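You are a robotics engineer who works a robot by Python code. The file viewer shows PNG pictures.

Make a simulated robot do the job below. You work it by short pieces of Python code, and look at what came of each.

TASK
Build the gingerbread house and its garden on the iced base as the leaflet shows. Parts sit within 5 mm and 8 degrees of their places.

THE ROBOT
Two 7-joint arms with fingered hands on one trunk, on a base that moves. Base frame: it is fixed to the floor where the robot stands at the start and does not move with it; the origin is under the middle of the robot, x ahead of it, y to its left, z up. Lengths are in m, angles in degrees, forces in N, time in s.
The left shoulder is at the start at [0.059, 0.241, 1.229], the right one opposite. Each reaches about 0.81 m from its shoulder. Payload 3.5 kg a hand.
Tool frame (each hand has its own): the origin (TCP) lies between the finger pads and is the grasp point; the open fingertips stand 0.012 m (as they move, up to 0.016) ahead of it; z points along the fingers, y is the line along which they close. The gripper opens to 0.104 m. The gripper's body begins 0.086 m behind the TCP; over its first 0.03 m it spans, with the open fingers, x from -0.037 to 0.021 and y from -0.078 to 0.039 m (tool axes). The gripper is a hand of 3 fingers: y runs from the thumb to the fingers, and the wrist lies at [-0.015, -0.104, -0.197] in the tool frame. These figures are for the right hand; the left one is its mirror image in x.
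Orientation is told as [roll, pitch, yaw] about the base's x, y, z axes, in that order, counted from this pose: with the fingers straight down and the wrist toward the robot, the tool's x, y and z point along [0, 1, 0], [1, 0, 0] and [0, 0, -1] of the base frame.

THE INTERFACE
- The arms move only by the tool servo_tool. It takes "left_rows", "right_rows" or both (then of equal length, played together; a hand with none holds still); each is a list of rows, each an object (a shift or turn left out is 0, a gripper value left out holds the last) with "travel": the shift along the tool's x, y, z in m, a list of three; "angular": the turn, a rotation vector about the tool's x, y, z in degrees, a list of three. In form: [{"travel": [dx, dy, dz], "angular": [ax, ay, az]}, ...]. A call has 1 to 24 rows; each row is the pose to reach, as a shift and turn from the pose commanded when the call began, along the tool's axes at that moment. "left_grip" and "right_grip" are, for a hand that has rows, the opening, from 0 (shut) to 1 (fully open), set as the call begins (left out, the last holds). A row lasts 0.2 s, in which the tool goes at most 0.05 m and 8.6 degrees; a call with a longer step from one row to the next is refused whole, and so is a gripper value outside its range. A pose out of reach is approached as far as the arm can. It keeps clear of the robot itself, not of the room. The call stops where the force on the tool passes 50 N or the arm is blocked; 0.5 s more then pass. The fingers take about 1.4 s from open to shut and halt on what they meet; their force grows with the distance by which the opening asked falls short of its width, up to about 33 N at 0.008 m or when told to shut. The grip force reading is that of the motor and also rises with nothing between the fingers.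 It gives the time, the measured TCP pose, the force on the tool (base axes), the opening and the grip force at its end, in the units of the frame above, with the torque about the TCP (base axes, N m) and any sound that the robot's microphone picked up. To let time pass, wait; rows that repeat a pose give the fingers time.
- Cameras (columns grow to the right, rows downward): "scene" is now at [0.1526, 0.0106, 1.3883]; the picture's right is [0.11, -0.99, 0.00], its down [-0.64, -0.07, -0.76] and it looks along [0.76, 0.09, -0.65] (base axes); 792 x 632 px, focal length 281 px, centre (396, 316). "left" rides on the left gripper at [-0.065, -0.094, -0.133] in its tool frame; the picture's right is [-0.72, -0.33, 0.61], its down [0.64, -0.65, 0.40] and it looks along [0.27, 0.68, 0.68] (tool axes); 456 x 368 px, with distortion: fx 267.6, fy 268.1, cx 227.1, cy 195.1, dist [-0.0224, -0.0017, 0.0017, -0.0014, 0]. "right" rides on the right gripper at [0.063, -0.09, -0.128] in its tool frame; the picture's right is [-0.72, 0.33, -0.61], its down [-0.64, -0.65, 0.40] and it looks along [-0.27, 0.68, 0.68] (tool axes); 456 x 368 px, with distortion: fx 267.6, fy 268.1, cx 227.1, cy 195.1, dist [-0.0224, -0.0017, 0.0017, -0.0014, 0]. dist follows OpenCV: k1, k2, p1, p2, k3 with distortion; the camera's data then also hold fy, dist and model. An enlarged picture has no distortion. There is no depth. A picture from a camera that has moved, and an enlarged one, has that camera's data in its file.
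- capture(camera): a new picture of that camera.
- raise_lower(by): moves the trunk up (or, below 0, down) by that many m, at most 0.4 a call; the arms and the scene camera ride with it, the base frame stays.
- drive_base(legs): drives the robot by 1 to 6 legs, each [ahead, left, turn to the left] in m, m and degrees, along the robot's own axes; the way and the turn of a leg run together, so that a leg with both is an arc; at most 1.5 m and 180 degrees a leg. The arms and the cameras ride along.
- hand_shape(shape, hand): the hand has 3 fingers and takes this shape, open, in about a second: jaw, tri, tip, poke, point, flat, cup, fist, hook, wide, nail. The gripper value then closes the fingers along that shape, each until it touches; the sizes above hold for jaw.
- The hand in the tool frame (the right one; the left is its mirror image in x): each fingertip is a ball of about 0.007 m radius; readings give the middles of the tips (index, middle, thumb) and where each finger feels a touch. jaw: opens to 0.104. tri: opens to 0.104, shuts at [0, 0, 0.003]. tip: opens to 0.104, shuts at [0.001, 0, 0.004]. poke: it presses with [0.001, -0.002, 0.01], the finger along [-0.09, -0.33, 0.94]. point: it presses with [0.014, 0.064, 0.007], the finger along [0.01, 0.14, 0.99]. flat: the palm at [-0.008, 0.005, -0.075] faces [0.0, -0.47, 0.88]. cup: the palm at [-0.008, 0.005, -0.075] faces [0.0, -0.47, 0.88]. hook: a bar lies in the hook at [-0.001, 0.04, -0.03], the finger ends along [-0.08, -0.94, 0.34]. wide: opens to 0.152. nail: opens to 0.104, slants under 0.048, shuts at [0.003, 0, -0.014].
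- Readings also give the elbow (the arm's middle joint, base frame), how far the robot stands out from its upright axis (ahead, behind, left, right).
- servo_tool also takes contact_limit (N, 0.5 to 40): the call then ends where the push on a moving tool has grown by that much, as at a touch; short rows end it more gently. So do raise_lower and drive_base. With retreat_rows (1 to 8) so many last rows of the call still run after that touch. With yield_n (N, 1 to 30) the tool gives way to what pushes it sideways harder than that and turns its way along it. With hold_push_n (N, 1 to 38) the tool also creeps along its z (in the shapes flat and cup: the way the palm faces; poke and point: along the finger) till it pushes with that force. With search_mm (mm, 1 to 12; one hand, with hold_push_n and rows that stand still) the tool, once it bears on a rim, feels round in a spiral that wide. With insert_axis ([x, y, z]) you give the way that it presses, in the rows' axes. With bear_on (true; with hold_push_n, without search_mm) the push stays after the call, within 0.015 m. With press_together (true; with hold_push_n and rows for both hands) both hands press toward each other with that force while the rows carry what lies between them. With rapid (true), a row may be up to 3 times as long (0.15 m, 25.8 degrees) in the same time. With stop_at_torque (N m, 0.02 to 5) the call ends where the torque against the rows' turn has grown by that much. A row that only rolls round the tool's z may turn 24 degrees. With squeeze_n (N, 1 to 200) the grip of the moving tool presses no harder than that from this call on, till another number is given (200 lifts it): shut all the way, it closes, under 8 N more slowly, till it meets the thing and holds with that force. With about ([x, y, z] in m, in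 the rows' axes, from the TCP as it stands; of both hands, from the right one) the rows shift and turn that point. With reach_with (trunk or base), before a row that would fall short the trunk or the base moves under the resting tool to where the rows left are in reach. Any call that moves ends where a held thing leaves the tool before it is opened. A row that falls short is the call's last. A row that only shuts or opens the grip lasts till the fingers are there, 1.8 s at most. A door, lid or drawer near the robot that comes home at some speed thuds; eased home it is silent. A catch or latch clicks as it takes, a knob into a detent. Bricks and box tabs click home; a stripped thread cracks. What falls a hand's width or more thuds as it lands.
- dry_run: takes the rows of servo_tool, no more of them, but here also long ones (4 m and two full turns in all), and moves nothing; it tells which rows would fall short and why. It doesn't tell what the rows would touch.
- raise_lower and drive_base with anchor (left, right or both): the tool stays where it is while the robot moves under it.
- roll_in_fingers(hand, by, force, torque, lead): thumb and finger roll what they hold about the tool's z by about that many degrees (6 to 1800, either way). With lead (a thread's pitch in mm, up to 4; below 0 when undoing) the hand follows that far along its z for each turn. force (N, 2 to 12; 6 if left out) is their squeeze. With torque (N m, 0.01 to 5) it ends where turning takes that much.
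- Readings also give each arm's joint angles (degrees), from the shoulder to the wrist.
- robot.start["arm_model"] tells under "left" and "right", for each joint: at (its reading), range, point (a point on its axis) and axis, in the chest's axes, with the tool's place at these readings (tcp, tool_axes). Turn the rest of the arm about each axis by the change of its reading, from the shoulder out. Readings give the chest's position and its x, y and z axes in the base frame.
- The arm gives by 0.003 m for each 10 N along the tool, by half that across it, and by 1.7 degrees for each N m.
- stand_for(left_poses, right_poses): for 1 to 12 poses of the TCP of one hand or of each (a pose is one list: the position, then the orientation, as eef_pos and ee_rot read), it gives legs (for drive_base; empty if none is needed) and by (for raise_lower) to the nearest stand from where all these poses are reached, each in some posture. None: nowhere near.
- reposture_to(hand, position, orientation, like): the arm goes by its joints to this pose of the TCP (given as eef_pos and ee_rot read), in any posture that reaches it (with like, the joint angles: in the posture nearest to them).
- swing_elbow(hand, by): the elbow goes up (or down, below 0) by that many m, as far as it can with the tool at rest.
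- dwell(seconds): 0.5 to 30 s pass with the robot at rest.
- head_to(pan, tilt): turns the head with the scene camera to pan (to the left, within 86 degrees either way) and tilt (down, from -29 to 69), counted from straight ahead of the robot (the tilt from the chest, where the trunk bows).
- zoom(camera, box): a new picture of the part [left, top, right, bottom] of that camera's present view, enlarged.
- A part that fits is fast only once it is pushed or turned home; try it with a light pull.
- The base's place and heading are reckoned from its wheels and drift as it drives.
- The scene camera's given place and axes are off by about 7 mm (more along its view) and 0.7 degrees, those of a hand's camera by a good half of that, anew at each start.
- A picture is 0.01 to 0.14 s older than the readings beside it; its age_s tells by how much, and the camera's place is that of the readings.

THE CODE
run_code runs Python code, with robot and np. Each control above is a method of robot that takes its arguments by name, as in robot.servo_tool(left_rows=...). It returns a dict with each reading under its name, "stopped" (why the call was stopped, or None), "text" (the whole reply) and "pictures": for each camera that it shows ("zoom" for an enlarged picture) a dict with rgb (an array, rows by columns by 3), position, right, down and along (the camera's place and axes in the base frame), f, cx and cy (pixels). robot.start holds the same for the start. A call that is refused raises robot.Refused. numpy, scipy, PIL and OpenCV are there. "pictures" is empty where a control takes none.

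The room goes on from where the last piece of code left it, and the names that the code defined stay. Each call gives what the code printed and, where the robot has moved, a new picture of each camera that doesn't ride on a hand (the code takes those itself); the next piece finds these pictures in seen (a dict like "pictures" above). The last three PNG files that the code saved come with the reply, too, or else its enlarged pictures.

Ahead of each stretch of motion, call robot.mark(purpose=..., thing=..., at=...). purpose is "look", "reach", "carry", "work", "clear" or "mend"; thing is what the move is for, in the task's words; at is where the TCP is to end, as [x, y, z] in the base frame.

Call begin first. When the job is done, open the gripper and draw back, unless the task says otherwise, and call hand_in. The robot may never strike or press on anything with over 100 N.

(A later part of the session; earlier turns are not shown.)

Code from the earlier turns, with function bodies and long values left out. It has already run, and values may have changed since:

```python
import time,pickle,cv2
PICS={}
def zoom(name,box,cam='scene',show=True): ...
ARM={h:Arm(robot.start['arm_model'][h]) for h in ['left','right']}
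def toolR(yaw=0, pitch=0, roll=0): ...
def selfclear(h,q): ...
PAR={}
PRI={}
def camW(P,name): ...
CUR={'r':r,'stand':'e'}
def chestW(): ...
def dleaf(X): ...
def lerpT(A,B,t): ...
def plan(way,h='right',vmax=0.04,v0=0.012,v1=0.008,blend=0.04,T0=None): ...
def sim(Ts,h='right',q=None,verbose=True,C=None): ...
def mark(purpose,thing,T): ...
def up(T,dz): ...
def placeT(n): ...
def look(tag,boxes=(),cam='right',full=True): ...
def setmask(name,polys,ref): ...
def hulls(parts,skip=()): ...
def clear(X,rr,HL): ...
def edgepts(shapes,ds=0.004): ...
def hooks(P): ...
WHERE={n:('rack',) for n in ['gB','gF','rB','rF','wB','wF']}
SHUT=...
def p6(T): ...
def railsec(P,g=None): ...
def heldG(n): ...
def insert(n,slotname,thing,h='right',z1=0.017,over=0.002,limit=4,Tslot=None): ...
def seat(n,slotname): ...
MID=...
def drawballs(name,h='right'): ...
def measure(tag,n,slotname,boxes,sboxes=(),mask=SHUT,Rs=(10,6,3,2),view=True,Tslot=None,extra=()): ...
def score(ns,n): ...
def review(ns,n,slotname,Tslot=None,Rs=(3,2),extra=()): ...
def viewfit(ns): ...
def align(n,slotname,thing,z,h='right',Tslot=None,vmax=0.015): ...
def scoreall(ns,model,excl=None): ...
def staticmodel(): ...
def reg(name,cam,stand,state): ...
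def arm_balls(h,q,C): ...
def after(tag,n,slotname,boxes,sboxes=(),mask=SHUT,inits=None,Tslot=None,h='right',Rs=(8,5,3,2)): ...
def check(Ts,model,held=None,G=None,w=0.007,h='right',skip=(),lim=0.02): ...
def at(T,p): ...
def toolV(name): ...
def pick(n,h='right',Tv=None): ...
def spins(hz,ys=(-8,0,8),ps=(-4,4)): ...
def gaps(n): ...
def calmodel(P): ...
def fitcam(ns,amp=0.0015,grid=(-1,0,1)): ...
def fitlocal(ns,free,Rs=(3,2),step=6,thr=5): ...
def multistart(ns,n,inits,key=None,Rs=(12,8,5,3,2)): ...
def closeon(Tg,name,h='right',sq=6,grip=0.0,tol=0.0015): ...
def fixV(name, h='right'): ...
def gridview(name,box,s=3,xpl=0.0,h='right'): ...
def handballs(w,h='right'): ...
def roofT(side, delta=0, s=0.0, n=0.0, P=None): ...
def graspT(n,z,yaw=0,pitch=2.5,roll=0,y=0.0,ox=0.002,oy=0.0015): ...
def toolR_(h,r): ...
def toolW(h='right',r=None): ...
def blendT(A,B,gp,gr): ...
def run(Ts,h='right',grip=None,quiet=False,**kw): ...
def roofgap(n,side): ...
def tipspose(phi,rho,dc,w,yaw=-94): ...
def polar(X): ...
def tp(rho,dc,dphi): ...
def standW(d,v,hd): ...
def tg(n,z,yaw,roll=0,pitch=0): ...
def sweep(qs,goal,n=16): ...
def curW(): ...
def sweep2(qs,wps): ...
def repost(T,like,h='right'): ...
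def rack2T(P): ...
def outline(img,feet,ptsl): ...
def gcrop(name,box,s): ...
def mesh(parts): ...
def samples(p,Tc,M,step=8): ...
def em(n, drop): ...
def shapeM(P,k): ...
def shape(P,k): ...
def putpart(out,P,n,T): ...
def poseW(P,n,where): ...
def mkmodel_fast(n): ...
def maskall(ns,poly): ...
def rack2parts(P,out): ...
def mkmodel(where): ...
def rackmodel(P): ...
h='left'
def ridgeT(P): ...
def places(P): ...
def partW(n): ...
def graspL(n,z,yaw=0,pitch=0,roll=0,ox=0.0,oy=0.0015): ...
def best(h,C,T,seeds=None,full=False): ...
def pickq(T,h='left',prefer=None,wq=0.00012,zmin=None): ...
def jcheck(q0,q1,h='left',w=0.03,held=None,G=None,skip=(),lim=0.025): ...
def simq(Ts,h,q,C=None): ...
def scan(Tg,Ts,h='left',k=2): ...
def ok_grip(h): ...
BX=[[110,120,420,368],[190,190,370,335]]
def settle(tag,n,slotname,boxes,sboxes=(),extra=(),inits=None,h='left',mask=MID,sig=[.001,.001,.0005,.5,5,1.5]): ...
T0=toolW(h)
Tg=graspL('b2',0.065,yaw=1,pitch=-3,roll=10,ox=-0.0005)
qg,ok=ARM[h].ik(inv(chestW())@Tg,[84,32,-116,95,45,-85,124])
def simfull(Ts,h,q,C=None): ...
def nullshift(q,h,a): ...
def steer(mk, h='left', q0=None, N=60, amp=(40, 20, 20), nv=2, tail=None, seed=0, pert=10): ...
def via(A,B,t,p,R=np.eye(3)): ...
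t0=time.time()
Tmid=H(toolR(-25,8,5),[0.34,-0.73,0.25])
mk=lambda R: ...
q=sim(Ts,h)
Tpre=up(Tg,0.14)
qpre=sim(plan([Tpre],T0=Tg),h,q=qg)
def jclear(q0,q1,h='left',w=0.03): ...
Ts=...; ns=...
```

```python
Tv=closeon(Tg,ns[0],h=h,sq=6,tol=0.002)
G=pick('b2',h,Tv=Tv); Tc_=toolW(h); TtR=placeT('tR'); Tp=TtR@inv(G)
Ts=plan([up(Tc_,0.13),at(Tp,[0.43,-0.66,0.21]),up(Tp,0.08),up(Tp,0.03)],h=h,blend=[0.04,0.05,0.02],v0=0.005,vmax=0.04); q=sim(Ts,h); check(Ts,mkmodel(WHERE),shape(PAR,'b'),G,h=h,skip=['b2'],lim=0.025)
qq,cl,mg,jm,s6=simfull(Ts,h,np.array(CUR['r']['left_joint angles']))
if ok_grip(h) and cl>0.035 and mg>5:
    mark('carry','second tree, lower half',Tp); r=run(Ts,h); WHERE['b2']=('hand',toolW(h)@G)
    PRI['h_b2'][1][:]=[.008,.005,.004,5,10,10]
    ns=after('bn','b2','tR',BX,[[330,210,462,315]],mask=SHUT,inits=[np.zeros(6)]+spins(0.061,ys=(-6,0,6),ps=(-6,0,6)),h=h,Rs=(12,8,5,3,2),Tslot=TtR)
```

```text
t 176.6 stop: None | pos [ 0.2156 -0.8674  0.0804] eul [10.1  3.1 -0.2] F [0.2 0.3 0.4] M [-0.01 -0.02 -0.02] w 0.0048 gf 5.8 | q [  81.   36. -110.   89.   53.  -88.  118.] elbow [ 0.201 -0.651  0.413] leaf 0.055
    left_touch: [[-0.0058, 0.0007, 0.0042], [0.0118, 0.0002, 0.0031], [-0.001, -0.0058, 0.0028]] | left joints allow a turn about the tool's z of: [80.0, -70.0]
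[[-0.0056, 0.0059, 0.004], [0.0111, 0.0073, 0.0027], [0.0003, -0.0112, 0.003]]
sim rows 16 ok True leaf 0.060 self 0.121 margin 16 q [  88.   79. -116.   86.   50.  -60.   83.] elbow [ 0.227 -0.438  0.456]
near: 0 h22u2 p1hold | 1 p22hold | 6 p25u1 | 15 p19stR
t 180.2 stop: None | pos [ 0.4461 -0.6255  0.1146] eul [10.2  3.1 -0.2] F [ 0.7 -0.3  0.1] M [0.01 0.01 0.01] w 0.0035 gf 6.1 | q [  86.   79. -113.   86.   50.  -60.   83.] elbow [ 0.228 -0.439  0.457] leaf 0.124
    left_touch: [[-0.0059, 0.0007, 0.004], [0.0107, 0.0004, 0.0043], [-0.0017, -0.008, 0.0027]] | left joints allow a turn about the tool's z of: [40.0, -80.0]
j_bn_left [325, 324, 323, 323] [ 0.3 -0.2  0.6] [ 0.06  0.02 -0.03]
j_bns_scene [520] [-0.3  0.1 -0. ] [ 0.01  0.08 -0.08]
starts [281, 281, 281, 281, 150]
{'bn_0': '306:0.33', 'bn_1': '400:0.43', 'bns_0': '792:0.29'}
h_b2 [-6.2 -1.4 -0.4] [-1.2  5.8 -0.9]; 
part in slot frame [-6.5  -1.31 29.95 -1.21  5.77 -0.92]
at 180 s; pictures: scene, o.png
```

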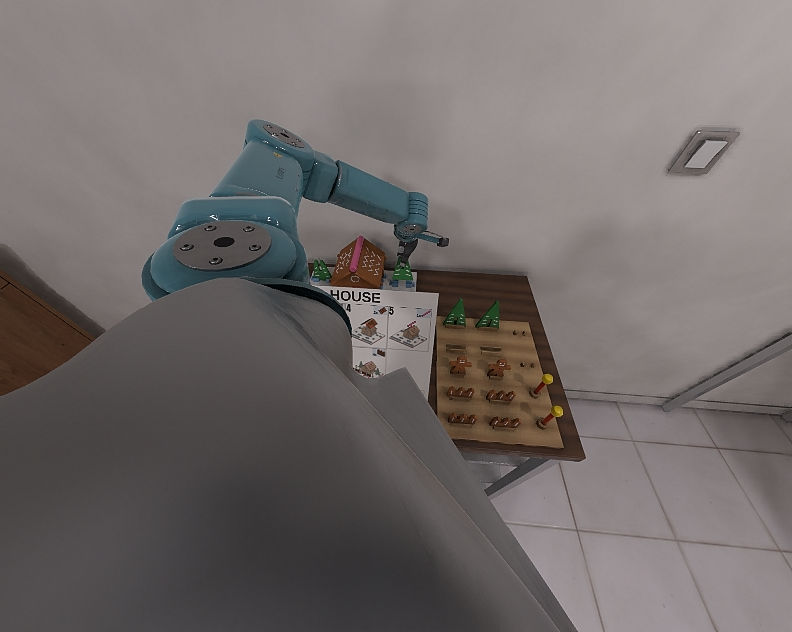

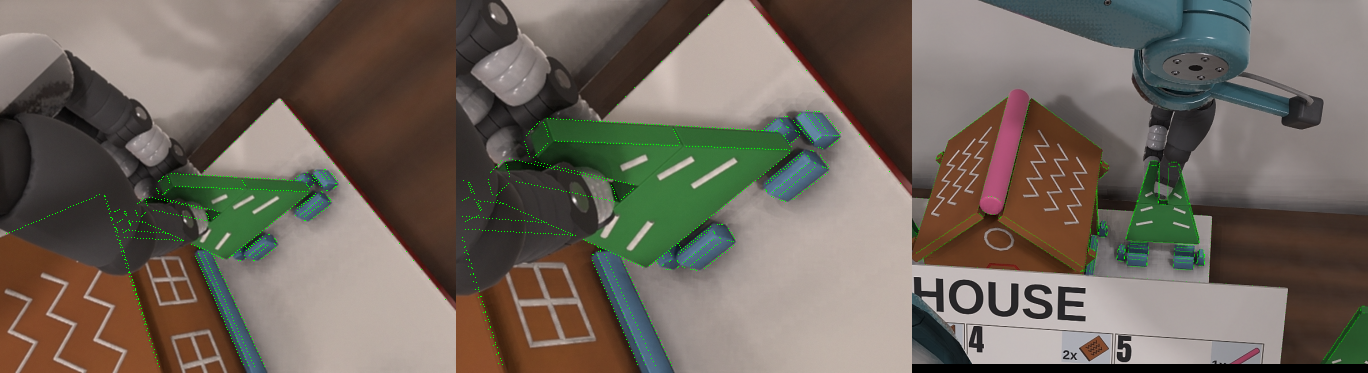

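```python
r=insert('b2','tR','second tree, lower half',h=h,z1=0.016,limit=3.5,Tslot=TtR,over=0.0015)
PRI['h_b2']=(PAR['h_b2'].copy(),PRI['h_b2'][1])
ns=after('bo','b2','tR',BX,[[330,210,462,315]],mask=SHUT,inits=[np.zeros(6)]+spins(0.061,ys=(-4,4),ps=(-4,4)),h=h,Rs=(10,6,3,2),Tslot=TtR)
```

```text
sim rows 11 ok True leaf 0.100 self 0.185 margin 31 q [  81.   75. -116.   86.   40.  -59.   96.] elbow [ 0.231 -0.453  0.445]
t 182.8 stop: None | pos [ 0.4454 -0.6258  0.0849] eul [11.2 -2.7  0.7] F [ 0.7 -0.4  2.3] M [ 0.02  0.   -0.01] w 0.0035 gf 5.7 | q [  80.   75. -115.   86.   40.  -60.   96.] elbow [ 0.23  -0.454  0.445] leaf 0.100
    left_touch: [[-0.0058, -0.0008, 0.004], [0.0107, 0.0008, 0.0038], [-0.001, -0.0073, 0.0019]] | left joints allow a turn about the tool's z of: [40.0, -80.0]
by arm: part in slot frame [-0.64 -0.46 -0.43 -0.05 -0.    0.03]
j_bo_left [303, 303, 302, 301] [-1.2  0.8  0.9] [ 0.02  0.04 -0.03]
j_bos_scene [482] [-0.2  0.1  0. ] [-0.01  0.08 -0.06]
starts [186, 185, 181, 181, 180]
{'bo_0': '307:0.42', 'bo_1': '332:0.55', 'bos_0': '713:0.29'}
h_b2 [-5.5 -1.5  0.6] [-1.1  4.5 -1.3]; 
part in slot frame [-0.01 -0.58  0.69  0.04 -1.24 -0.33]
at 183 s; pictures: scene, o.png
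```

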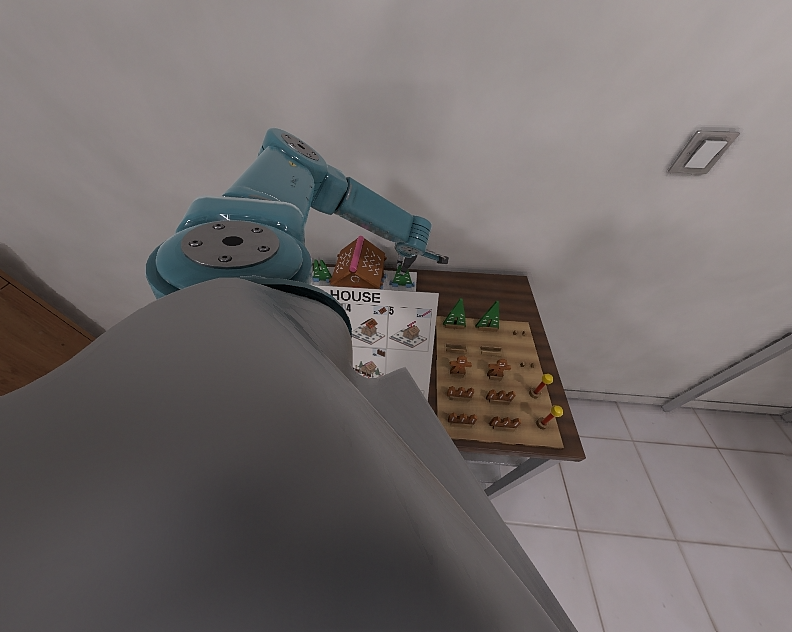

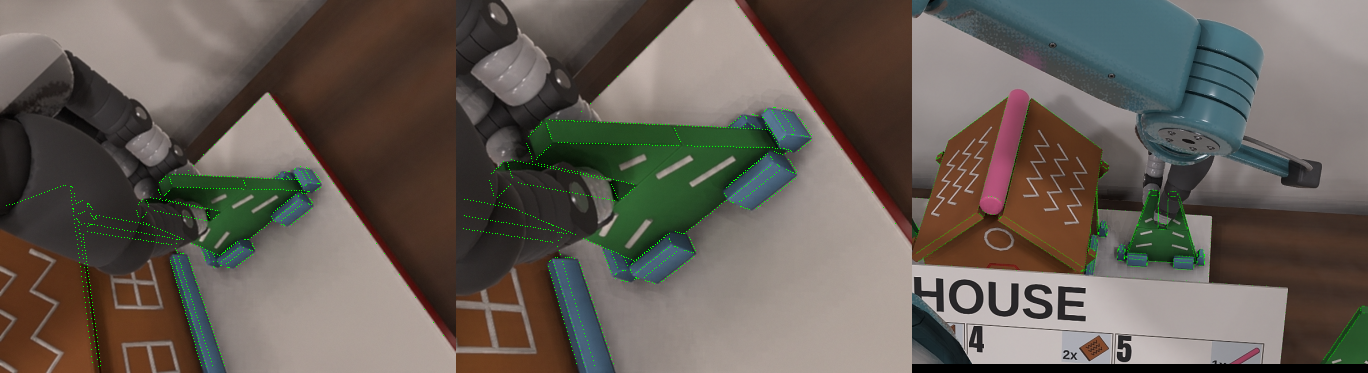

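```python
T0=toolW(h); mark('clear','second tree, lower half',up(T0,0.06)); r=run([T0,T0],h,grip=0.3)
ns=settle('bp','b2','tR',BX,[[330,210,462,315]])
T0=toolW(h); q0=np.array(r['left_joint angles'])
def fmt(x): return 'q%s cl %.3f mg %.0f step %.0f'%(x[0].round(),x[1],x[2],x[3])
for n,lean in [('u2',5),('u1',22)]:
    Tg=graspL(n,0.0715,yaw=1,pitch=2,roll=lean,ox=-0.0025)
    Ts=plan([up(T0,0.06),via(T0,Tg,0.5,[0.37,-0.72,0.19]),up(Tg,0.09),Tg],h=h,blend=[0.03,0.06,0.04],v0=0.006,v1=0.004); x=simfull(Ts,h,q0); print(n,fmt(x)); check(Ts,mkmodel(WHERE),w=0.03,h=h,lim=0.015)
    G=inv(Tg)@partW(n)
    for sl in ('tR','tL'):
      for a in (-90,90):
        Tp=placeT(sl)@H(Rz(a))@inv(G)
        way=[up(Tg,0.05),via(Tg,Tp,0.5,[0.37,-0.73,0.21]),up(Tp,0.11),up(Tp,0.018)] if sl=='tR' else [up(Tg,0.05),via(Tg,Tp,0.4,[0.39,-0.7,0.255]),via(Tg,Tp,0.95,[0.44,Tp[1,3],0.26]),up(Tp,0.018)]
        print('   ',sl,a,fmt(simfull(plan(way,T0=Tg),h,x[0])))
```

```text
t 184.3 stop: None | pos [ 0.4443 -0.6263  0.0849] eul [11.2 -2.7  0.7] F [-0.3  0.3 -0.5] M [-0.02  0.01  0.03] w 0.0318 gf 0.1 | q [  80.   75. -115.   86.   40.  -59.   96.] elbow [ 0.231 -0.454  0.445] leaf 0.100
    left joints allow a turn about the tool's z of: [40.0, -80.0]
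j_bp_left [273, 272, 272, 217] [-0.3  1.3 -0.2] [ 0.01  0.08 -0.14]
j_bps_scene [504] [-0.1  0.1  0.1] [-0.01  0.07 -0.05]
starts [146, 146, 146]
{'bp_0': '242:0.39', 'bp_1': '247:0.60', 'bps_0': '705:0.30'}
q_b2 [ 0.2 -0.4  0.2] [-0.  -0.  -0.7]; 
u2 q[  79.   41. -108.   83.   45.  -80.  114.] cl 0.052 mg 26 step 6
near: 0 h11b2 | 11 h11u2 | 12 h11u2 | 13 h11u2
    tR -90 q[  85.   82. -123.   60.  162.  -41.  -97.] cl 0.062 mg 2 step 21
    tR 90 q[ 73.  44. -97.  22.  76. -96. 127.] cl 0.062 mg 6 step 11
    tL -90 q[ 170.  110. -146.   20.  104.  -86. -113.] cl -1.000 mg 0 step 99
    tL 90 q[  81.   81. -122.   53.   84.  -79.  124.] cl 0.062 mg 5 step 8
u1 q[  80.   46. -111.   89.   48.  -92.  107.] cl 0.040 mg 16 step 8
near: 0 h11b2 | 9 h11u1 | 10 h11u1 | 11 h11u1
    tR -90 q[ 102.   91. -137.   80.  150.  -17.  -98.] cl 0.043 mg 10 step 28
    tR 90 q[  84.   37. -101.   11.   73. -110.   98.] cl -1.000 mg 0 step 99
    tL -90 q[ 135.  121. -131.   51.  121.  -63. -117.] cl 0.033 mg 16 step 22
    tL 90 q[  71.   65. -121.   15.  100.  -91.   90.] cl -1.000 mg 0 step 99
at 184 s; pictures: scene, o.png
```

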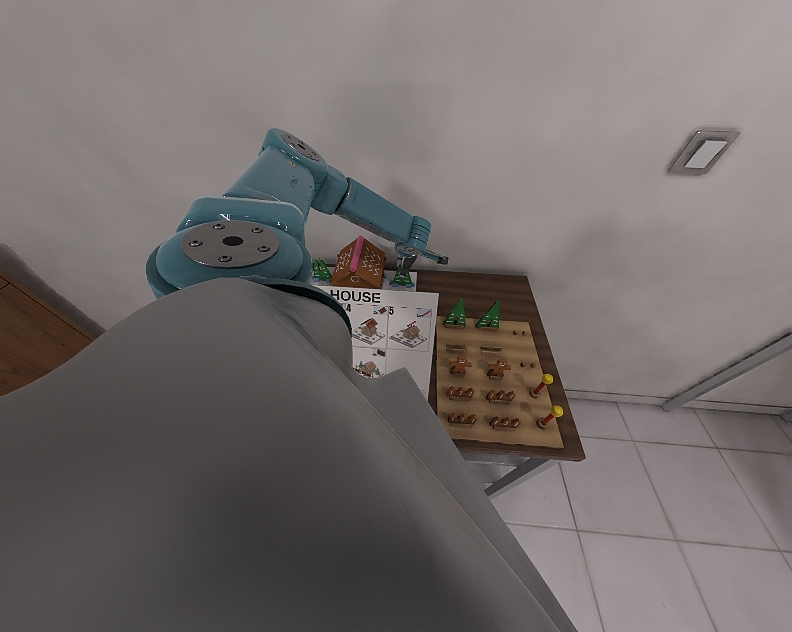

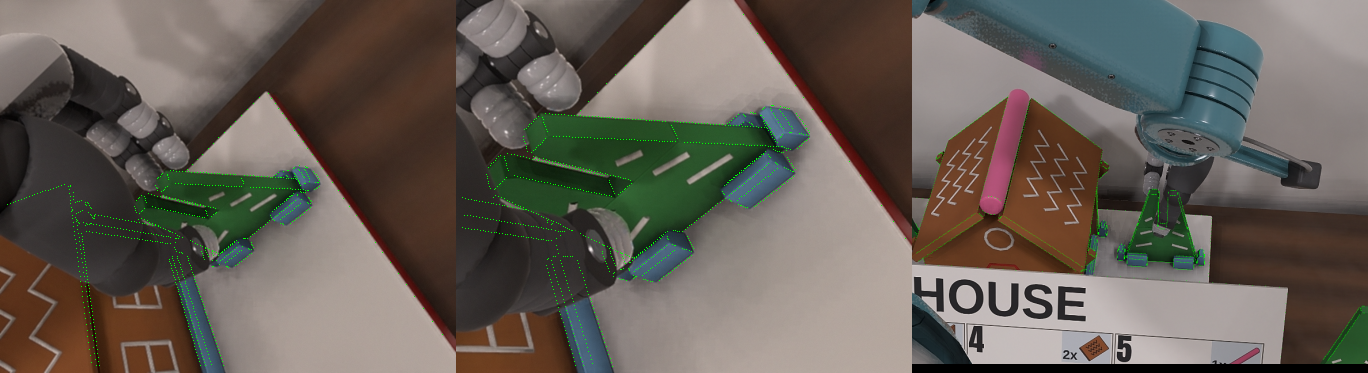

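```python
h='left'
zoom('tmp',[220,150,620,470],'scene',show=True)
T0=toolW(h); q0=np.array(CUR['r']['left_joint angles'])
print(p6(T0))
for n,lean in [('u2',5),('u1',22),('u1',10),('u2',15)]:
    Tg=graspL(n,0.0715,yaw=1,pitch=2,roll=lean,ox=-0.0025)
    Ts=plan([up(T0,0.06),via(T0,Tg,0.5,[0.37,-0.72,0.19]),up(Tg,0.09),Tg],h=h)
    res=simfull(Ts,h,q0); print(n,lean,Tg[:3,3].round(3),len(Ts),fmt(*res) if False else (res[0].round(),np.round(res[1:],3)))
    check(Ts,mkmodel(WHERE),w=0.03,h=h,skip=[n,'b2'])
```

```text
[ 444.33 -626.31   84.9  -121.46 -123.62  -14.82]
u2 5 [ 0.294 -0.872  0.088] 13 (array([  79.,   41., -108.,   83.,   45.,  -80.,  114.]), array([ 0.052, 25.957,  6.354, 61.99 ]))
near: 
u1 22 [ 0.296 -0.781  0.087] 11 (array([  80.,   46., -111.,   89.,   48.,  -92.,  107.]), array([ 0.04 , 16.03 ,  7.559, 62.025]))
near: 
u1 10 [ 0.296 -0.782  0.088] 11 (array([  80.,   54., -111.,   98.,   42.,  -85.,  115.]), array([ 0.027, 23.301,  6.447, 62.024]))
near: 
u2 15 [ 0.294 -0.872  0.088] 13 (array([  79.,   34., -108.,   73.,   50.,  -86.,  105.]), array([ 0.058, 20.45 ,  7.117, 61.99 ]))
near:
at 184 s; pictures: tmp.png
```

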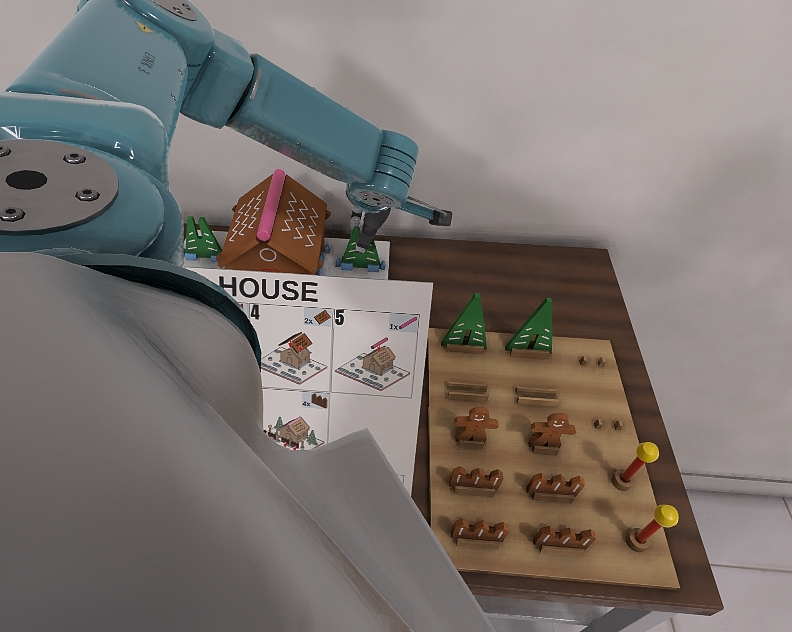

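```python
n='u2'
Tg=graspL(n,0.0715,yaw=1,pitch=2,roll=5,ox=-0.0025)
Ts=plan([up(T0,0.06),via(T0,Tg,0.5,[0.37,-0.72,0.19]),up(Tg,0.09),Tg],h=h)
mark('reach','upper tree half',Tg); r=run(Ts,h,grip=0.3)
ns=look('bq',BX,cam='left',full=False); maskall(ns,MID); ns+=look('bqs',[[410,280,542,385]],cam='scene',full=False)+look('bqt',[[270,200,402,305],[330,210,462,315]],cam='scene',full=False)
fitcam(ns); 
print('tool vs target',p6(inv(Tg)@toolV('bq_0')))
viewfit(ns)
```

```text
t 187.3 stop: None | pos [ 0.2943 -0.8722  0.0881] eul [ 5.  -2.  -0.3] F [-1.   0.1  0. ] M [-0.02  0.02 -0.01] w 0.032 gf 0.0 | q [  81.   41. -110.   83.   46.  -80.  115.] elbow [ 0.211 -0.631  0.417] leaf 0.055
    left joints allow a turn about the tool's z of: [70.0, -60.0]
j_bq_left [148, 148, 147, 147] [-0.2  0.1  0.2] [ 0.14 -0.09  0.04]
j_bqs_scene [477] [-0.3  0.1  0.1] [-0.    0.08 -0.07]
j_bqt_scene [536] [-0.3 -0.2 -0.3] [-0.03  0.08 -0.07]
tool vs target [-0.55  0.56 -0.34 -0.26 -0.06  0.12]
at 187 s; pictures: scene, o.png
```

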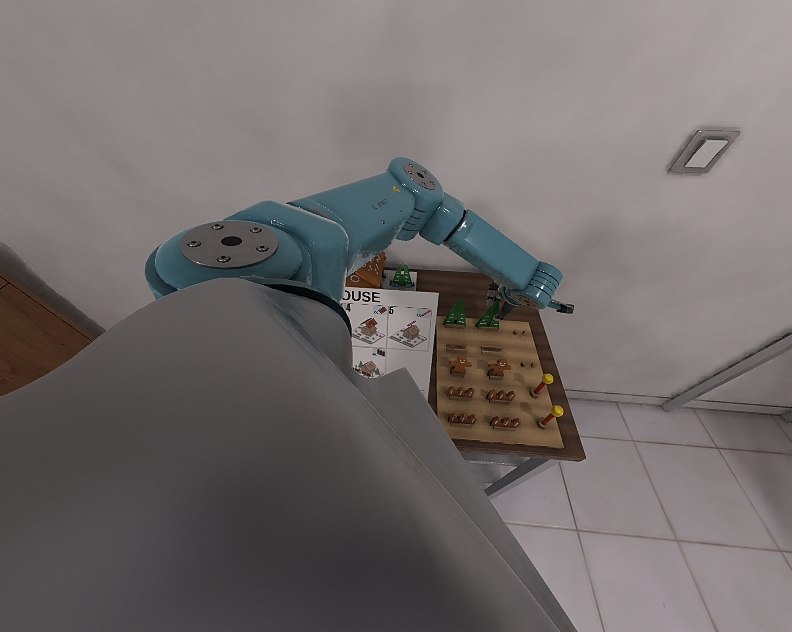

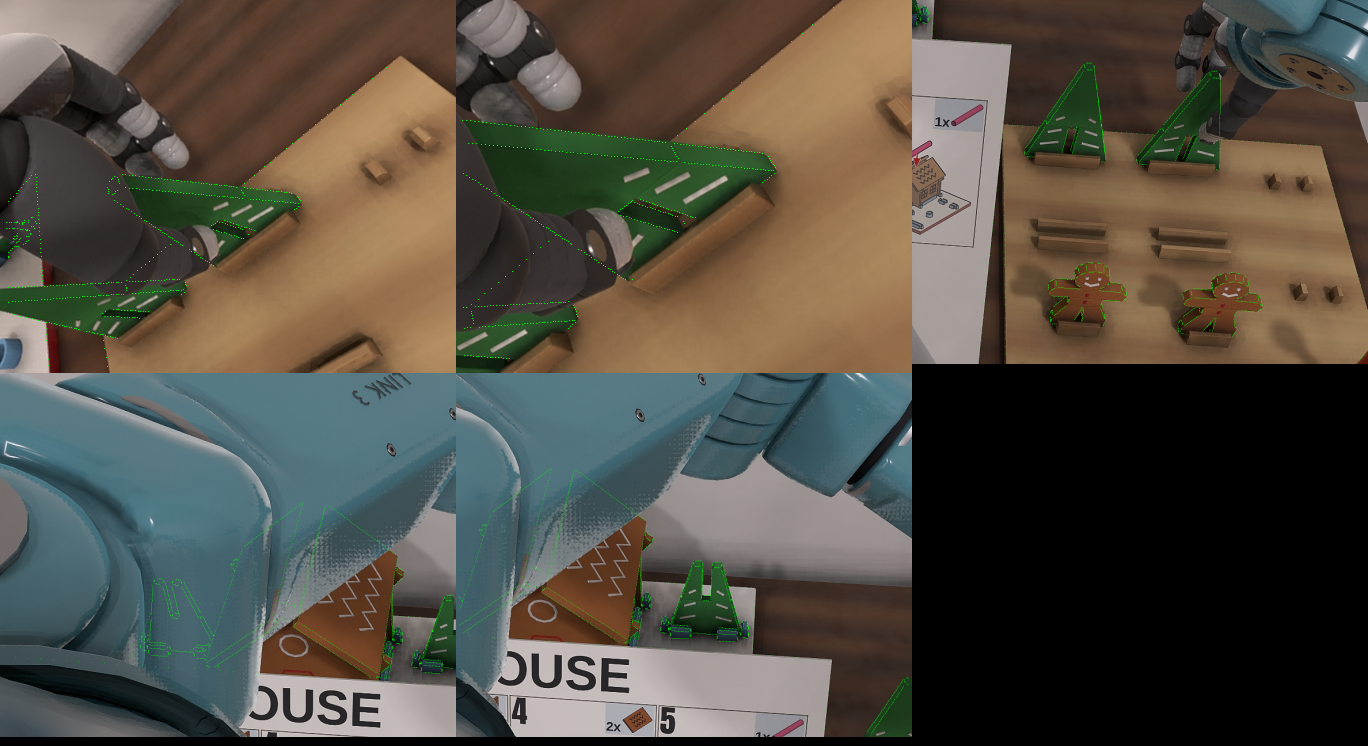

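```python
print(fitlocal(['bqt_1'],['q_b2']))
mark('reach','upper tree half',Tg)
Tv=closeon(Tg,'bq_0',h=h,sq=6); G=pick(n,h,Tv); print(p6(G), ok_grip(h))
T0=toolW(h); q0=np.array(CUR['r']['left_joint angles'])
Tsl=placeT('tL')@H(Rz(90)); Tp=Tsl@inv(G); print(p6(Tp))
way=[up(T0,0.05),via(T0,Tp,0.4,[0.39,-0.7,0.262]),via(T0,Tp,0.9,[0.44,-0.45,0.275]),up(Tp,0.14),up(Tp,0.092)]
Ts=plan(way,h=h); res=simfull(Ts,h,q0); print(len(Ts),res[0].round(),np.round(res[1:],3))
check(Ts,mkmodel(WHERE),held=shape(PAR,'u'),G=G,h=h,skip=[n],lim=0.03)
Ts2=plan([up(Tp,0.018)],h=h,T0=Ts[-1],vmax=0.01); check(Ts2,mkmodel(WHERE),h=h,skip=[n],lim=0.03); res=simfull(Ts2,h,res[0]); print(res[0].round(),np.round(res[1:],3))
```

```text
{'bqt_1': '480:0.34'}
q_b2 [ 0.2 -0.5  0.1] [ 0.  -0.1 -0.7]; 
None
t 189.1 stop: None | pos [ 0.2944 -0.8722  0.088 ] eul [ 4.9 -2.1 -0.3] F [-0.8 -0.2  0.8] M [ 0.04 -0.04  0.  ] w 0.0032 gf 6.7 | q [  81.   41. -110.   83.   46.  -79.  115.] elbow [ 0.211 -0.631  0.417] leaf 0.054
    left_touch: [[-0.0062, 0.0003, 0.004], [0.0106, 0.0011, 0.0045], [0.0002, -0.007, 0.003]] | left joints allow a turn about the tool's z of: [70.0, -60.0]
[[-0.0058, 0.0059, 0.0041], [0.0116, 0.0058, 0.0039], [-0.0005, -0.0123, 0.0027]]
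[ -3.12  -4.87  71.5  124.57 126.86   7.74] True
[ 451.32 -372.71   91.74   -0.17 -175.02   -3.26]
19 [  94.   90. -114.   61.   69.  -94.  121.] [ 0.064  1.636  5.745 81.176]
near: 0 p9hold | 1 p29u1 | 2 p15u1 | 3 p16u1 | 4 p29u1 | 17 p27b1 | 18 p14b1
near: 4 h29b1 | 5 h19b1 | 6 h10b1 | 7 h2b1
[  81.   81. -122.   52.   84.  -79.  123.] [ 0.118 22.799  2.006 78.617]
at 189 s; pictures: scene
```

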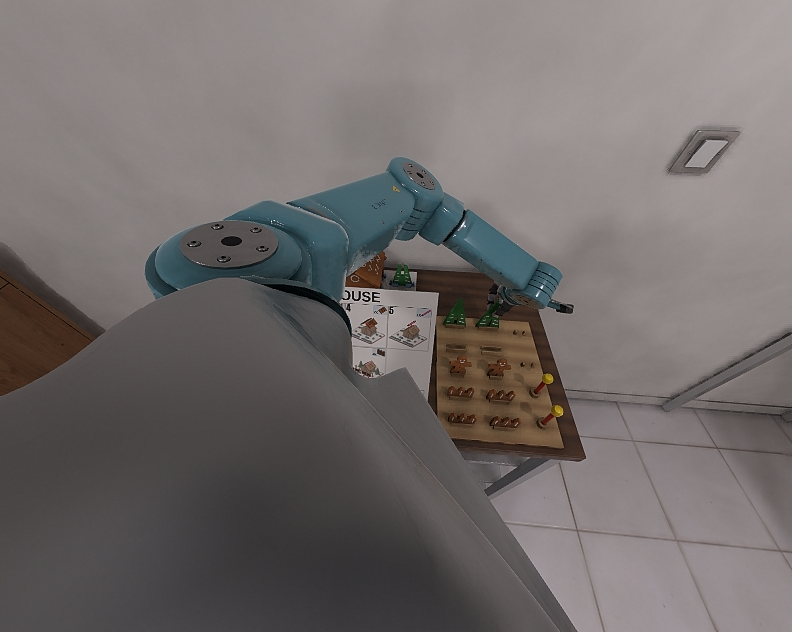

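```python
print(ARM[h].rng.T)
for z1,z2,xx in [(0.26,0.262,0.44),(0.26,0.262,0.46),(0.255,0.26,0.47)]:
    way=[up(T0,0.07),via(T0,Tp,0.45,[0.40,-0.7,z1]),via(T0,Tp,0.9,[xx,-0.44,z2]),up(Tp,0.125),up(Tp,0.088)]
    Ts=plan(way,h=h); res=simfull(Ts,h,q0); print(len(Ts),res[0].round(),np.round(res[1:],3))
    check(Ts,mkmodel(WHERE),held=shape(PAR,'u'),G=G,h=h,skip=[n],lim=0.03)
q=q0
for T in Ts:
    q,ok=ARM[h].ik(inv(chestW())@T,q,it=25,marg=0.5); print(T[:3,3].round(3),q.round())
```

```text
[[ -66.  -23. -147.    2. -164. -115. -172.]
 [ 170.  147.  147.  144.  164.  115.  172.]]
19 [  93.   89. -114.   61.   70.  -93.  121.] [ 0.064  3.658  5.825 81.175]
near: 0 p9hold | 2 p28u1 | 3 p13u1 | 4 p27u1 | 12 p27k | 13 p28k | 17 p23b1 | 18 p10b1
19 [  93.   89. -113.   61.   70.  -93.  121.] [ 0.064  5.604  5.219 81.184]
near: 0 p9hold | 2 p28u1 | 3 p13u1 | 4 p28u1 | 12 p27k | 13 p28k | 17 p23b1 | 18 p10b1
19 [  92.   89. -113.   61.   70.  -93.  121.] [ 0.064  6.925  5.56  81.188]
near: 0 p9hold | 2 p28u1 | 3 p13u1 | 4 p27u1 | 12 p24k | 13 p25k | 17 p23b1 | 18 p10b1
[ 0.294 -0.872  0.105] [  83.   42. -109.   85.   47.  -81.  114.]
[ 0.295 -0.871  0.133] [  86.   44. -109.   88.   49.  -84.  113.]
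[ 0.305 -0.855  0.165] [  89.   48. -107.   92.   51.  -88.  112.]
[ 0.323 -0.826  0.184] [  91.   52. -107.   93.   54.  -92.  114.]
[ 0.34  -0.797  0.2  ] [  93.   56. -106.   93.   56.  -95.  115.]
[ 0.358 -0.768  0.217] [  95.   59. -105.   93.   58.  -98.  116.]
[ 0.376 -0.739  0.233] [  97.   62. -105.   91.   59. -101.  116.]
[ 0.393 -0.709  0.248] [  98.   66. -104.   89.   60. -104.  117.]
[ 0.407 -0.673  0.255] [  99.   69. -104.   88.   61. -106.  117.]
[ 0.418 -0.634  0.256] [ 100.   74. -104.   87.   61. -107.  118.]
[ 0.428 -0.596  0.257] [ 100.   77. -104.   85.   61. -108.  118.]
[ 0.438 -0.558  0.258] [ 101.   81. -104.   83.   61. -108.  117.]
[ 0.449 -0.52   0.258] [ 101.   83. -104.   79.   60. -108.  117.]
[ 0.459 -0.481  0.259] [ 101.   85. -104.   73.   60. -108.  115.]
[ 0.465 -0.443  0.255] [ 101.   87. -104.   67.   60. -106.  114.]
[ 0.461 -0.407  0.239] [  99.   89. -106.   65.   62. -104.  116.]
[ 0.454 -0.382  0.215] [  96.   91. -108.   64.   65. -100.  118.]
[ 0.452 -0.374  0.193] [  94.   90. -111.   62.   68.  -96.  120.]
[ 0.451 -0.373  0.18 ] [  92.   89. -113.   61.   70.  -93.  121.]
at 189 s; pictures: none, as the robot has not moved
```

```python
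way=[up(T0,0.065),via(T0,Tp,0.25,[0.36,-0.80,0.225]),via(T0,Tp,0.55,[0.425,-0.65,0.262]),via(T0,Tp,0.92,[0.47,-0.43,0.262]),up(Tp,0.125),up(Tp,0.090)]
Ts=plan(way,h=h,v0=0.008); res=simfull(Ts,h,q0); print(len(Ts),res[0].round(),np.round(res[1:],3))
check(Ts,mkmodel(WHERE),held=shape(PAR,'u'),G=G,h=h,skip=[n],lim=0.03)
assert res[1]>0.04 and res[2]>3
mark('carry','upper tree half',Tp); r=run(Ts,h)
WHERE[n]=('hand',toolW(h)@G); PRI['h_'+n][1][:]=[.008,.005,.004,5,10,10]
print(ok_grip(h))
ns=look('br',[[60,60,430,368],[190,190,400,360]],cam='left',full=False); maskall(ns,SHUT); ns+=look('brs',[[270,190,402,295]],cam='scene',full=False)
viewfit(ns)
```

```text
20 [  93.   90. -113.   61.   70.  -94.  121.] [ 0.061  6.619  5.074 80.738]
near: 0 p5hold | 1 p28hold | 3 p21u1 | 4 p28u1 | 13 p27k | 14 p30k | 18 p25b1 | 19 p12b1
t 193.6 stop: None | pos [ 0.453  -0.3719  0.1811] eul [ 5.  -2.1 89.8] F [-1.1  0.3  0. ] M [0.   0.03 0.02] w 0.0032 gf 5.6 | q [  85.   90. -105.   61.   69.  -94.  120.] elbow [ 0.208 -0.387  0.464] leaf 0.130
    left_touch: [[-0.0059, -0.0002, 0.0032], [0.0108, -0.0001, 0.0044], [-0.0002, -0.0067, 0.003]] | left joints allow a turn about the tool's z of: [160.0, -20.0]
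True
at 194 s; pictures: scene, o.png
```

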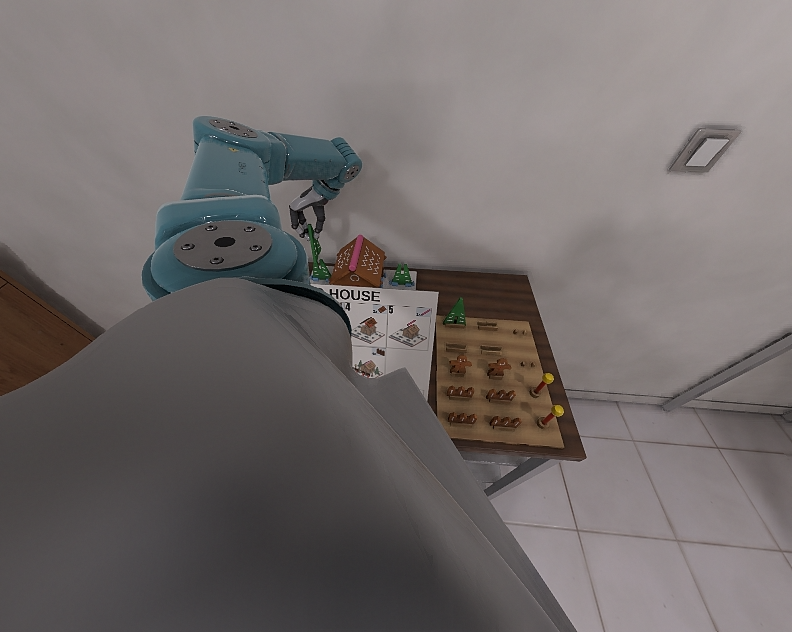

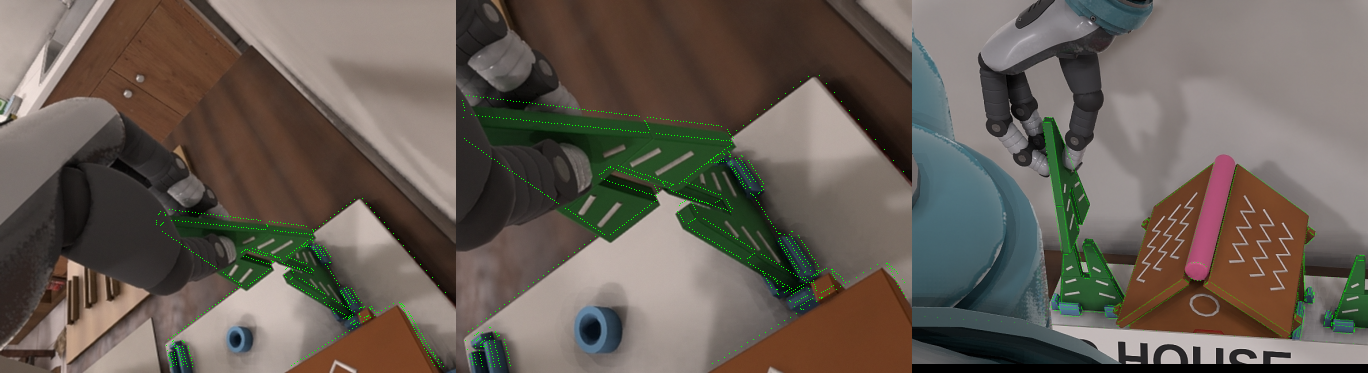

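```python
ns+=look('brt',[[292,215,352,290]],cam='scene',full=False)
fitcam(ns); multistart(ns,n,[np.zeros(6)]+spins(0.068,ys=(-4,0,4),ps=(-2,2)),Rs=(8,5,3,2))
fitlocal(ns,['h_'+n,'q_b1'])
TslU=partW('b1')@H(Rz(90))
print('u in lower frame',p6(inv(TslU)@partW(n)))
viewfit(ns)
M=mesh(mkmodel(WHERE)(PAR))
from PIL import Image
Image.fromarray(np.hstack([cv2.resize(overlay(PICS[k],camW(PAR,k),M,step=6),None,fx=f_,fy=f_) [:632] for k,f_ in [('br_1',632/368),('brt_0',1)]])).save('o2.png')
```

```text
j_br_left [330, 323, 313, 289] [ 0.7 -1.5 -0. ] [ 0.12 -0.04 -0.04]
j_brs_scene [532] [-0.2  0.2  0.1] [ 0.    0.08 -0.09]
j_brt_scene [402] [-0.8  0.2  0.1] [ 0.02  0.14 -0.15]
starts [500, 500, 498, 497, 496]
{'br_0': '269:0.38', 'br_1': '441:0.40', 'brs_0': '868:0.21', 'brt_0': '835:0.24'}
h_u2 [-1.2 -1.3  0.5] [-1.   0.5  0.2]; q_b1 [0.1 0.7 0.4] [-0.1  0.1 -0.4]; 
u in lower frame [-1.13 -2.7  89.5  -1.09  0.34  0.61]
at 194 s; pictures: o.png, o2.png
```

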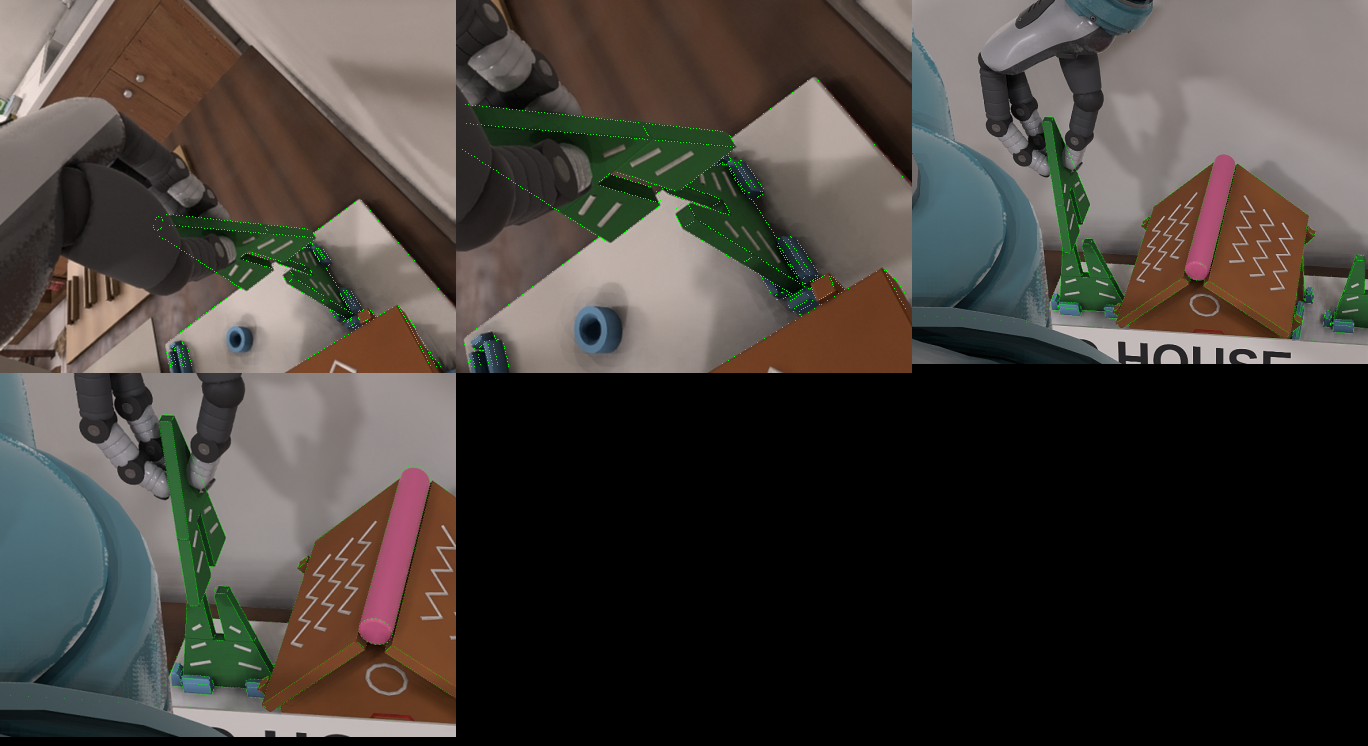

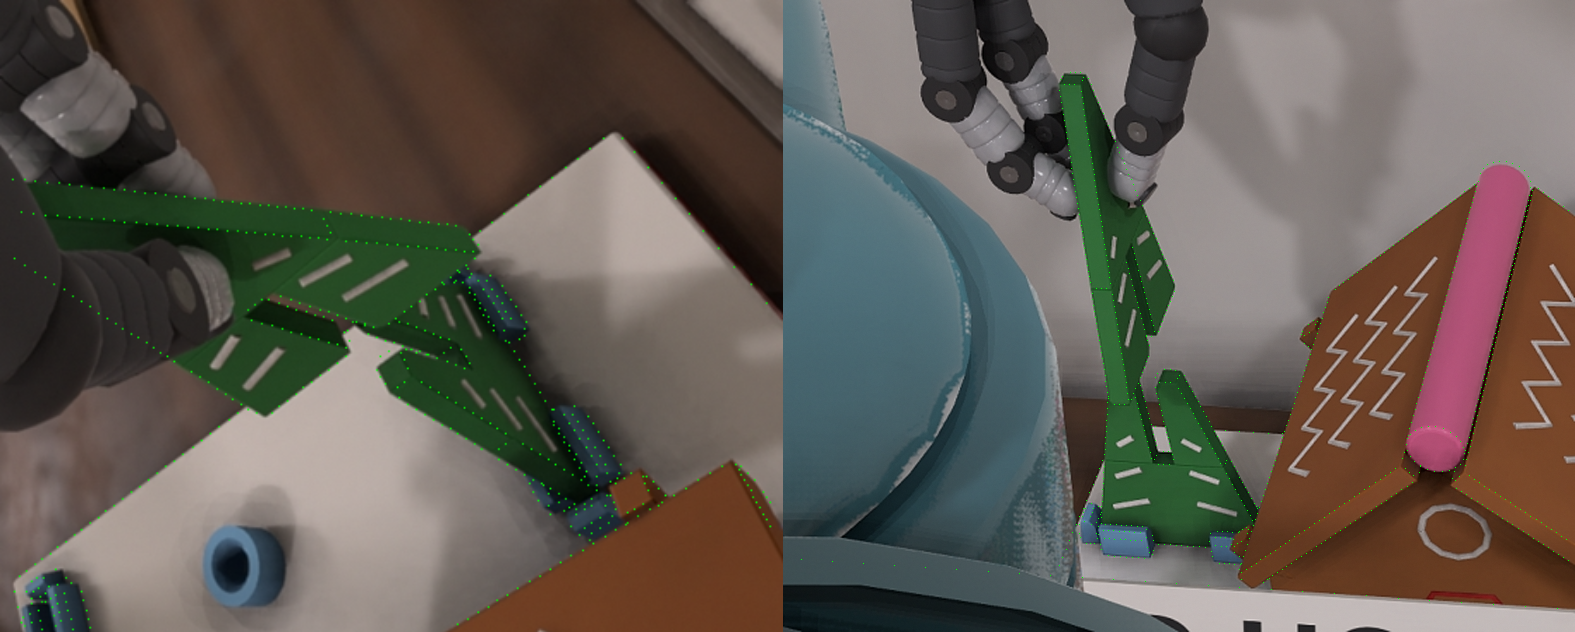

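```python
PICS['br_r']=None
zoom('br_r',[220,310,290,366],'left',show=False); reg('br_r','left',CUR['stand'],'br')
Image.fromarray(PICS['br_r']['rgb']).save('o2.png')
Gh=inv(toolW(h))@partW(n); Tp=TslU@inv(Gh)
Ts=plan([up(Tp,0.082),up(Tp,0.047)],h=h,vmax=0.008,v0=0.004,v1=0.004,blend=0.002); sim(Ts,h)
mark('carry','upper tree half',Tp); r=run(Ts,h,contact_limit=3)
WHERE[n]=('hand',toolW(h)@Gh@inv(H6(PAR['h_'+n]))); PRI['h_'+n]=(PAR['h_'+n].copy(),PRI['h_'+n][1])
BXU=[[110,120,420,368],[200,200,390,353]]
ns=look('bs',BXU,cam='left',full=False); maskall(ns,SHUT); ns+=look('bss',[[270,190,402,295],[292,225,352,290]],cam='scene',full=False)
fitcam(ns); multistart(ns,n,[PAR['h_'+n].copy()],Rs=(5,3,2)); fitlocal(ns,['h_'+n,'q_b1'])
TslU=partW('b1')@H(Rz(90)); print('u in lower frame',p6(inv(TslU)@partW(n)))
def big(ks,step=6):
    M=mesh(mkmodel(WHERE)(PAR)); ims=[]
    for k in ks:
        im=overlay(PICS[k],camW(PAR,k),M,step=step); s=632/im.shape[0]; ims.append(cv2.resize(im,(int(im.shape[1]*s),632),interpolation=cv2.INTER_CUBIC))
    Image.fromarray(np.hstack(ims)).save('o.png')
big(['bs_1','bss_1'])
```

```text
sim rows 6 ok True leaf 0.122 self 0.192 margin 22 q [  79.   85. -110.   55.   76.  -86.  121.] elbow [ 0.216 -0.407  0.453]
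t 195.7 stop: None | pos [ 0.451  -0.3718  0.1381] eul [ 6.  -2.6 89.2] F [0.7 0.3 0.4] M [-0.   -0.03 -0.01] w 0.0028 gf 6.0 | q [  78.   85. -109.   56.   76.  -86.  122.] elbow [ 0.215 -0.406  0.453] leaf 0.121
    left_touch: [[-0.0068, -0.0003, 0.0041], [0.0104, -0.0008, 0.0031], [-0.0008, -0.0071, 0.0035]] | left joints allow a turn about the tool's z of: [90.0, -20.0]
j_bs_left [312, 311, 210, 178] [ 1.6 -1.5 -1.4] [ 0.11 -0.05  0.03]
j_bss_scene [932] [ 0.6  0.1 -0.7] [-0.01  0.03 -0.1 ]
starts [438]
{'bs_0': '315:0.34', 'bs_1': '358:0.43', 'bss_0': '792:0.23', 'bss_1': '763:0.28'}
h_u2 [-0.1 -0.5  0.4] [-0.2 -0.   2. ]; q_b1 [0.1 1.  0.5] [ 0.1  0.  -0.1]; 
u in lower frame [ 0.39  1.34 46.34  0.86 -0.36  1.6 ]
at 196 s; pictures: scene, o2.png, o.png
```

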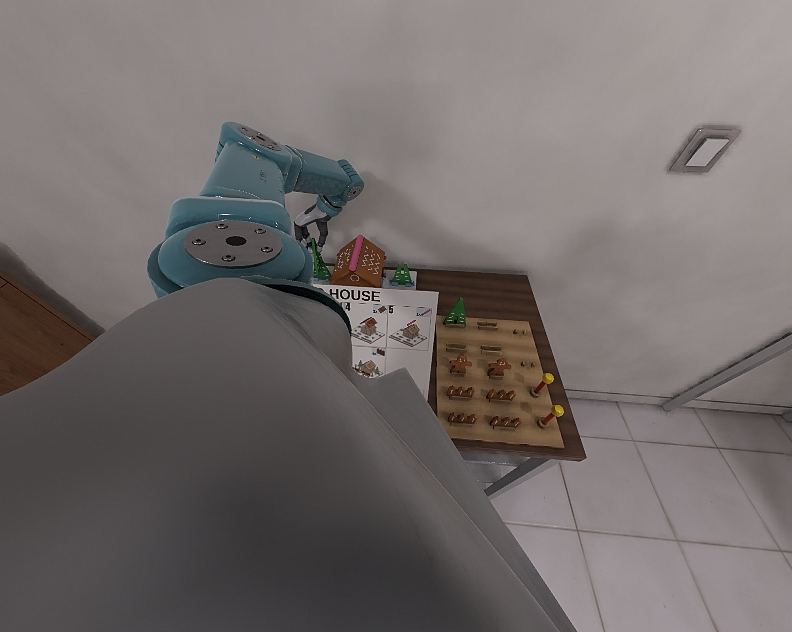

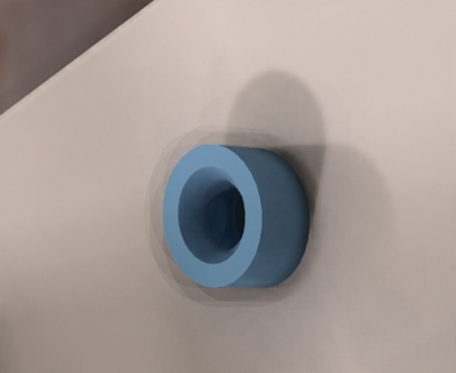

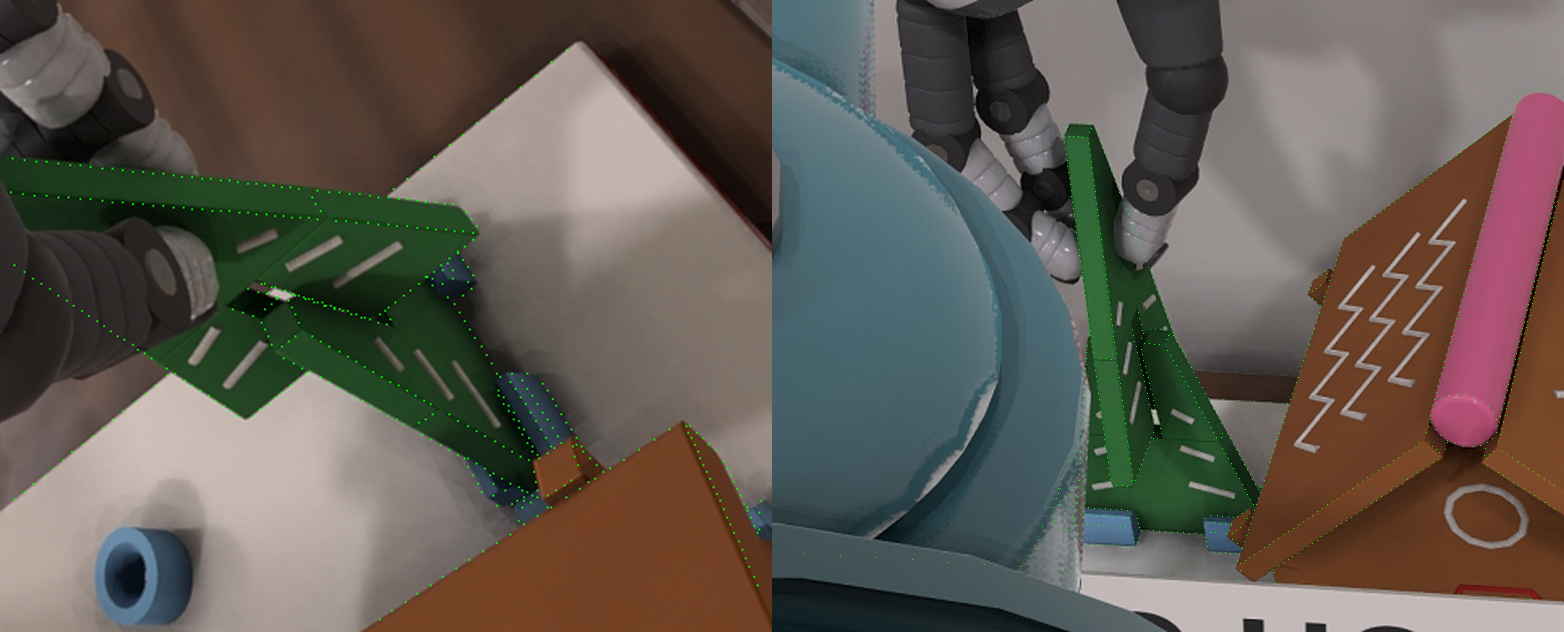

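```python
for k,b,c in [('bs_2',[245,255,325,320],'left'),('bs_3',[290,235,370,300],'left')]:
    zoom(k,b,c,show=False); reg(k,c,CUR['stand'],'bs'); maskall([k],SHUT)
zoom('bs_r',[200,312,270,368],'left',show=False); reg('bs_r','left',CUR['stand'],'bs')
ns2=ns+['bs_2','bs_3']
PRI['h_'+n][1][:]=[.008,.005,.004,5,10,10]
fitlocal(ns2,['h_'+n,'q_b1'],step=4,Rs=(3,2,2)); TslU=partW('b1')@H(Rz(90)); print('u in lower frame',p6(inv(TslU)@partW(n)))
def bigg(ks,step=8,gam=0.55):
    M=mesh(mkmodel(WHERE)(PAR)); ims=[]
    for k in ks:
        p=dict(PICS[k]); p['rgb']=(255*(p['rgb']/255.)**gam).astype(np.uint8)
        im=overlay(p,camW(PAR,k),M,step=step); s=632/im.shape[0]; ims.append(cv2.resize(im,(int(im.shape[1]*s),632),interpolation=cv2.INTER_CUBIC))
    Image.fromarray(np.hstack(ims)).save('o.png')
bigg(['bs_2','bs_3'])
```

```text
{'bs_0': '446:0.39', 'bs_1': '501:0.45', 'bss_0': '1181:0.23', 'bss_1': '1068:0.29', 'bs_2': '582:0.43', 'bs_3': '266:0.59'}
{'bs_0': '442:0.38', 'bs_1': '499:0.45', 'bss_0': '1184:0.23', 'bss_1': '1069:0.29', 'bs_2': '572:0.36', 'bs_3': '256:0.55'}
h_u2 [-0.1 -0.5  0.3] [-0.1 -0.   2. ]; q_b1 [0.2 1.  0.4] [ 0.1  0.  -0. ]; 
u in lower frame [ 0.4   1.43 46.36  0.96 -0.36  1.49]
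at 196 s; pictures: o.png
```

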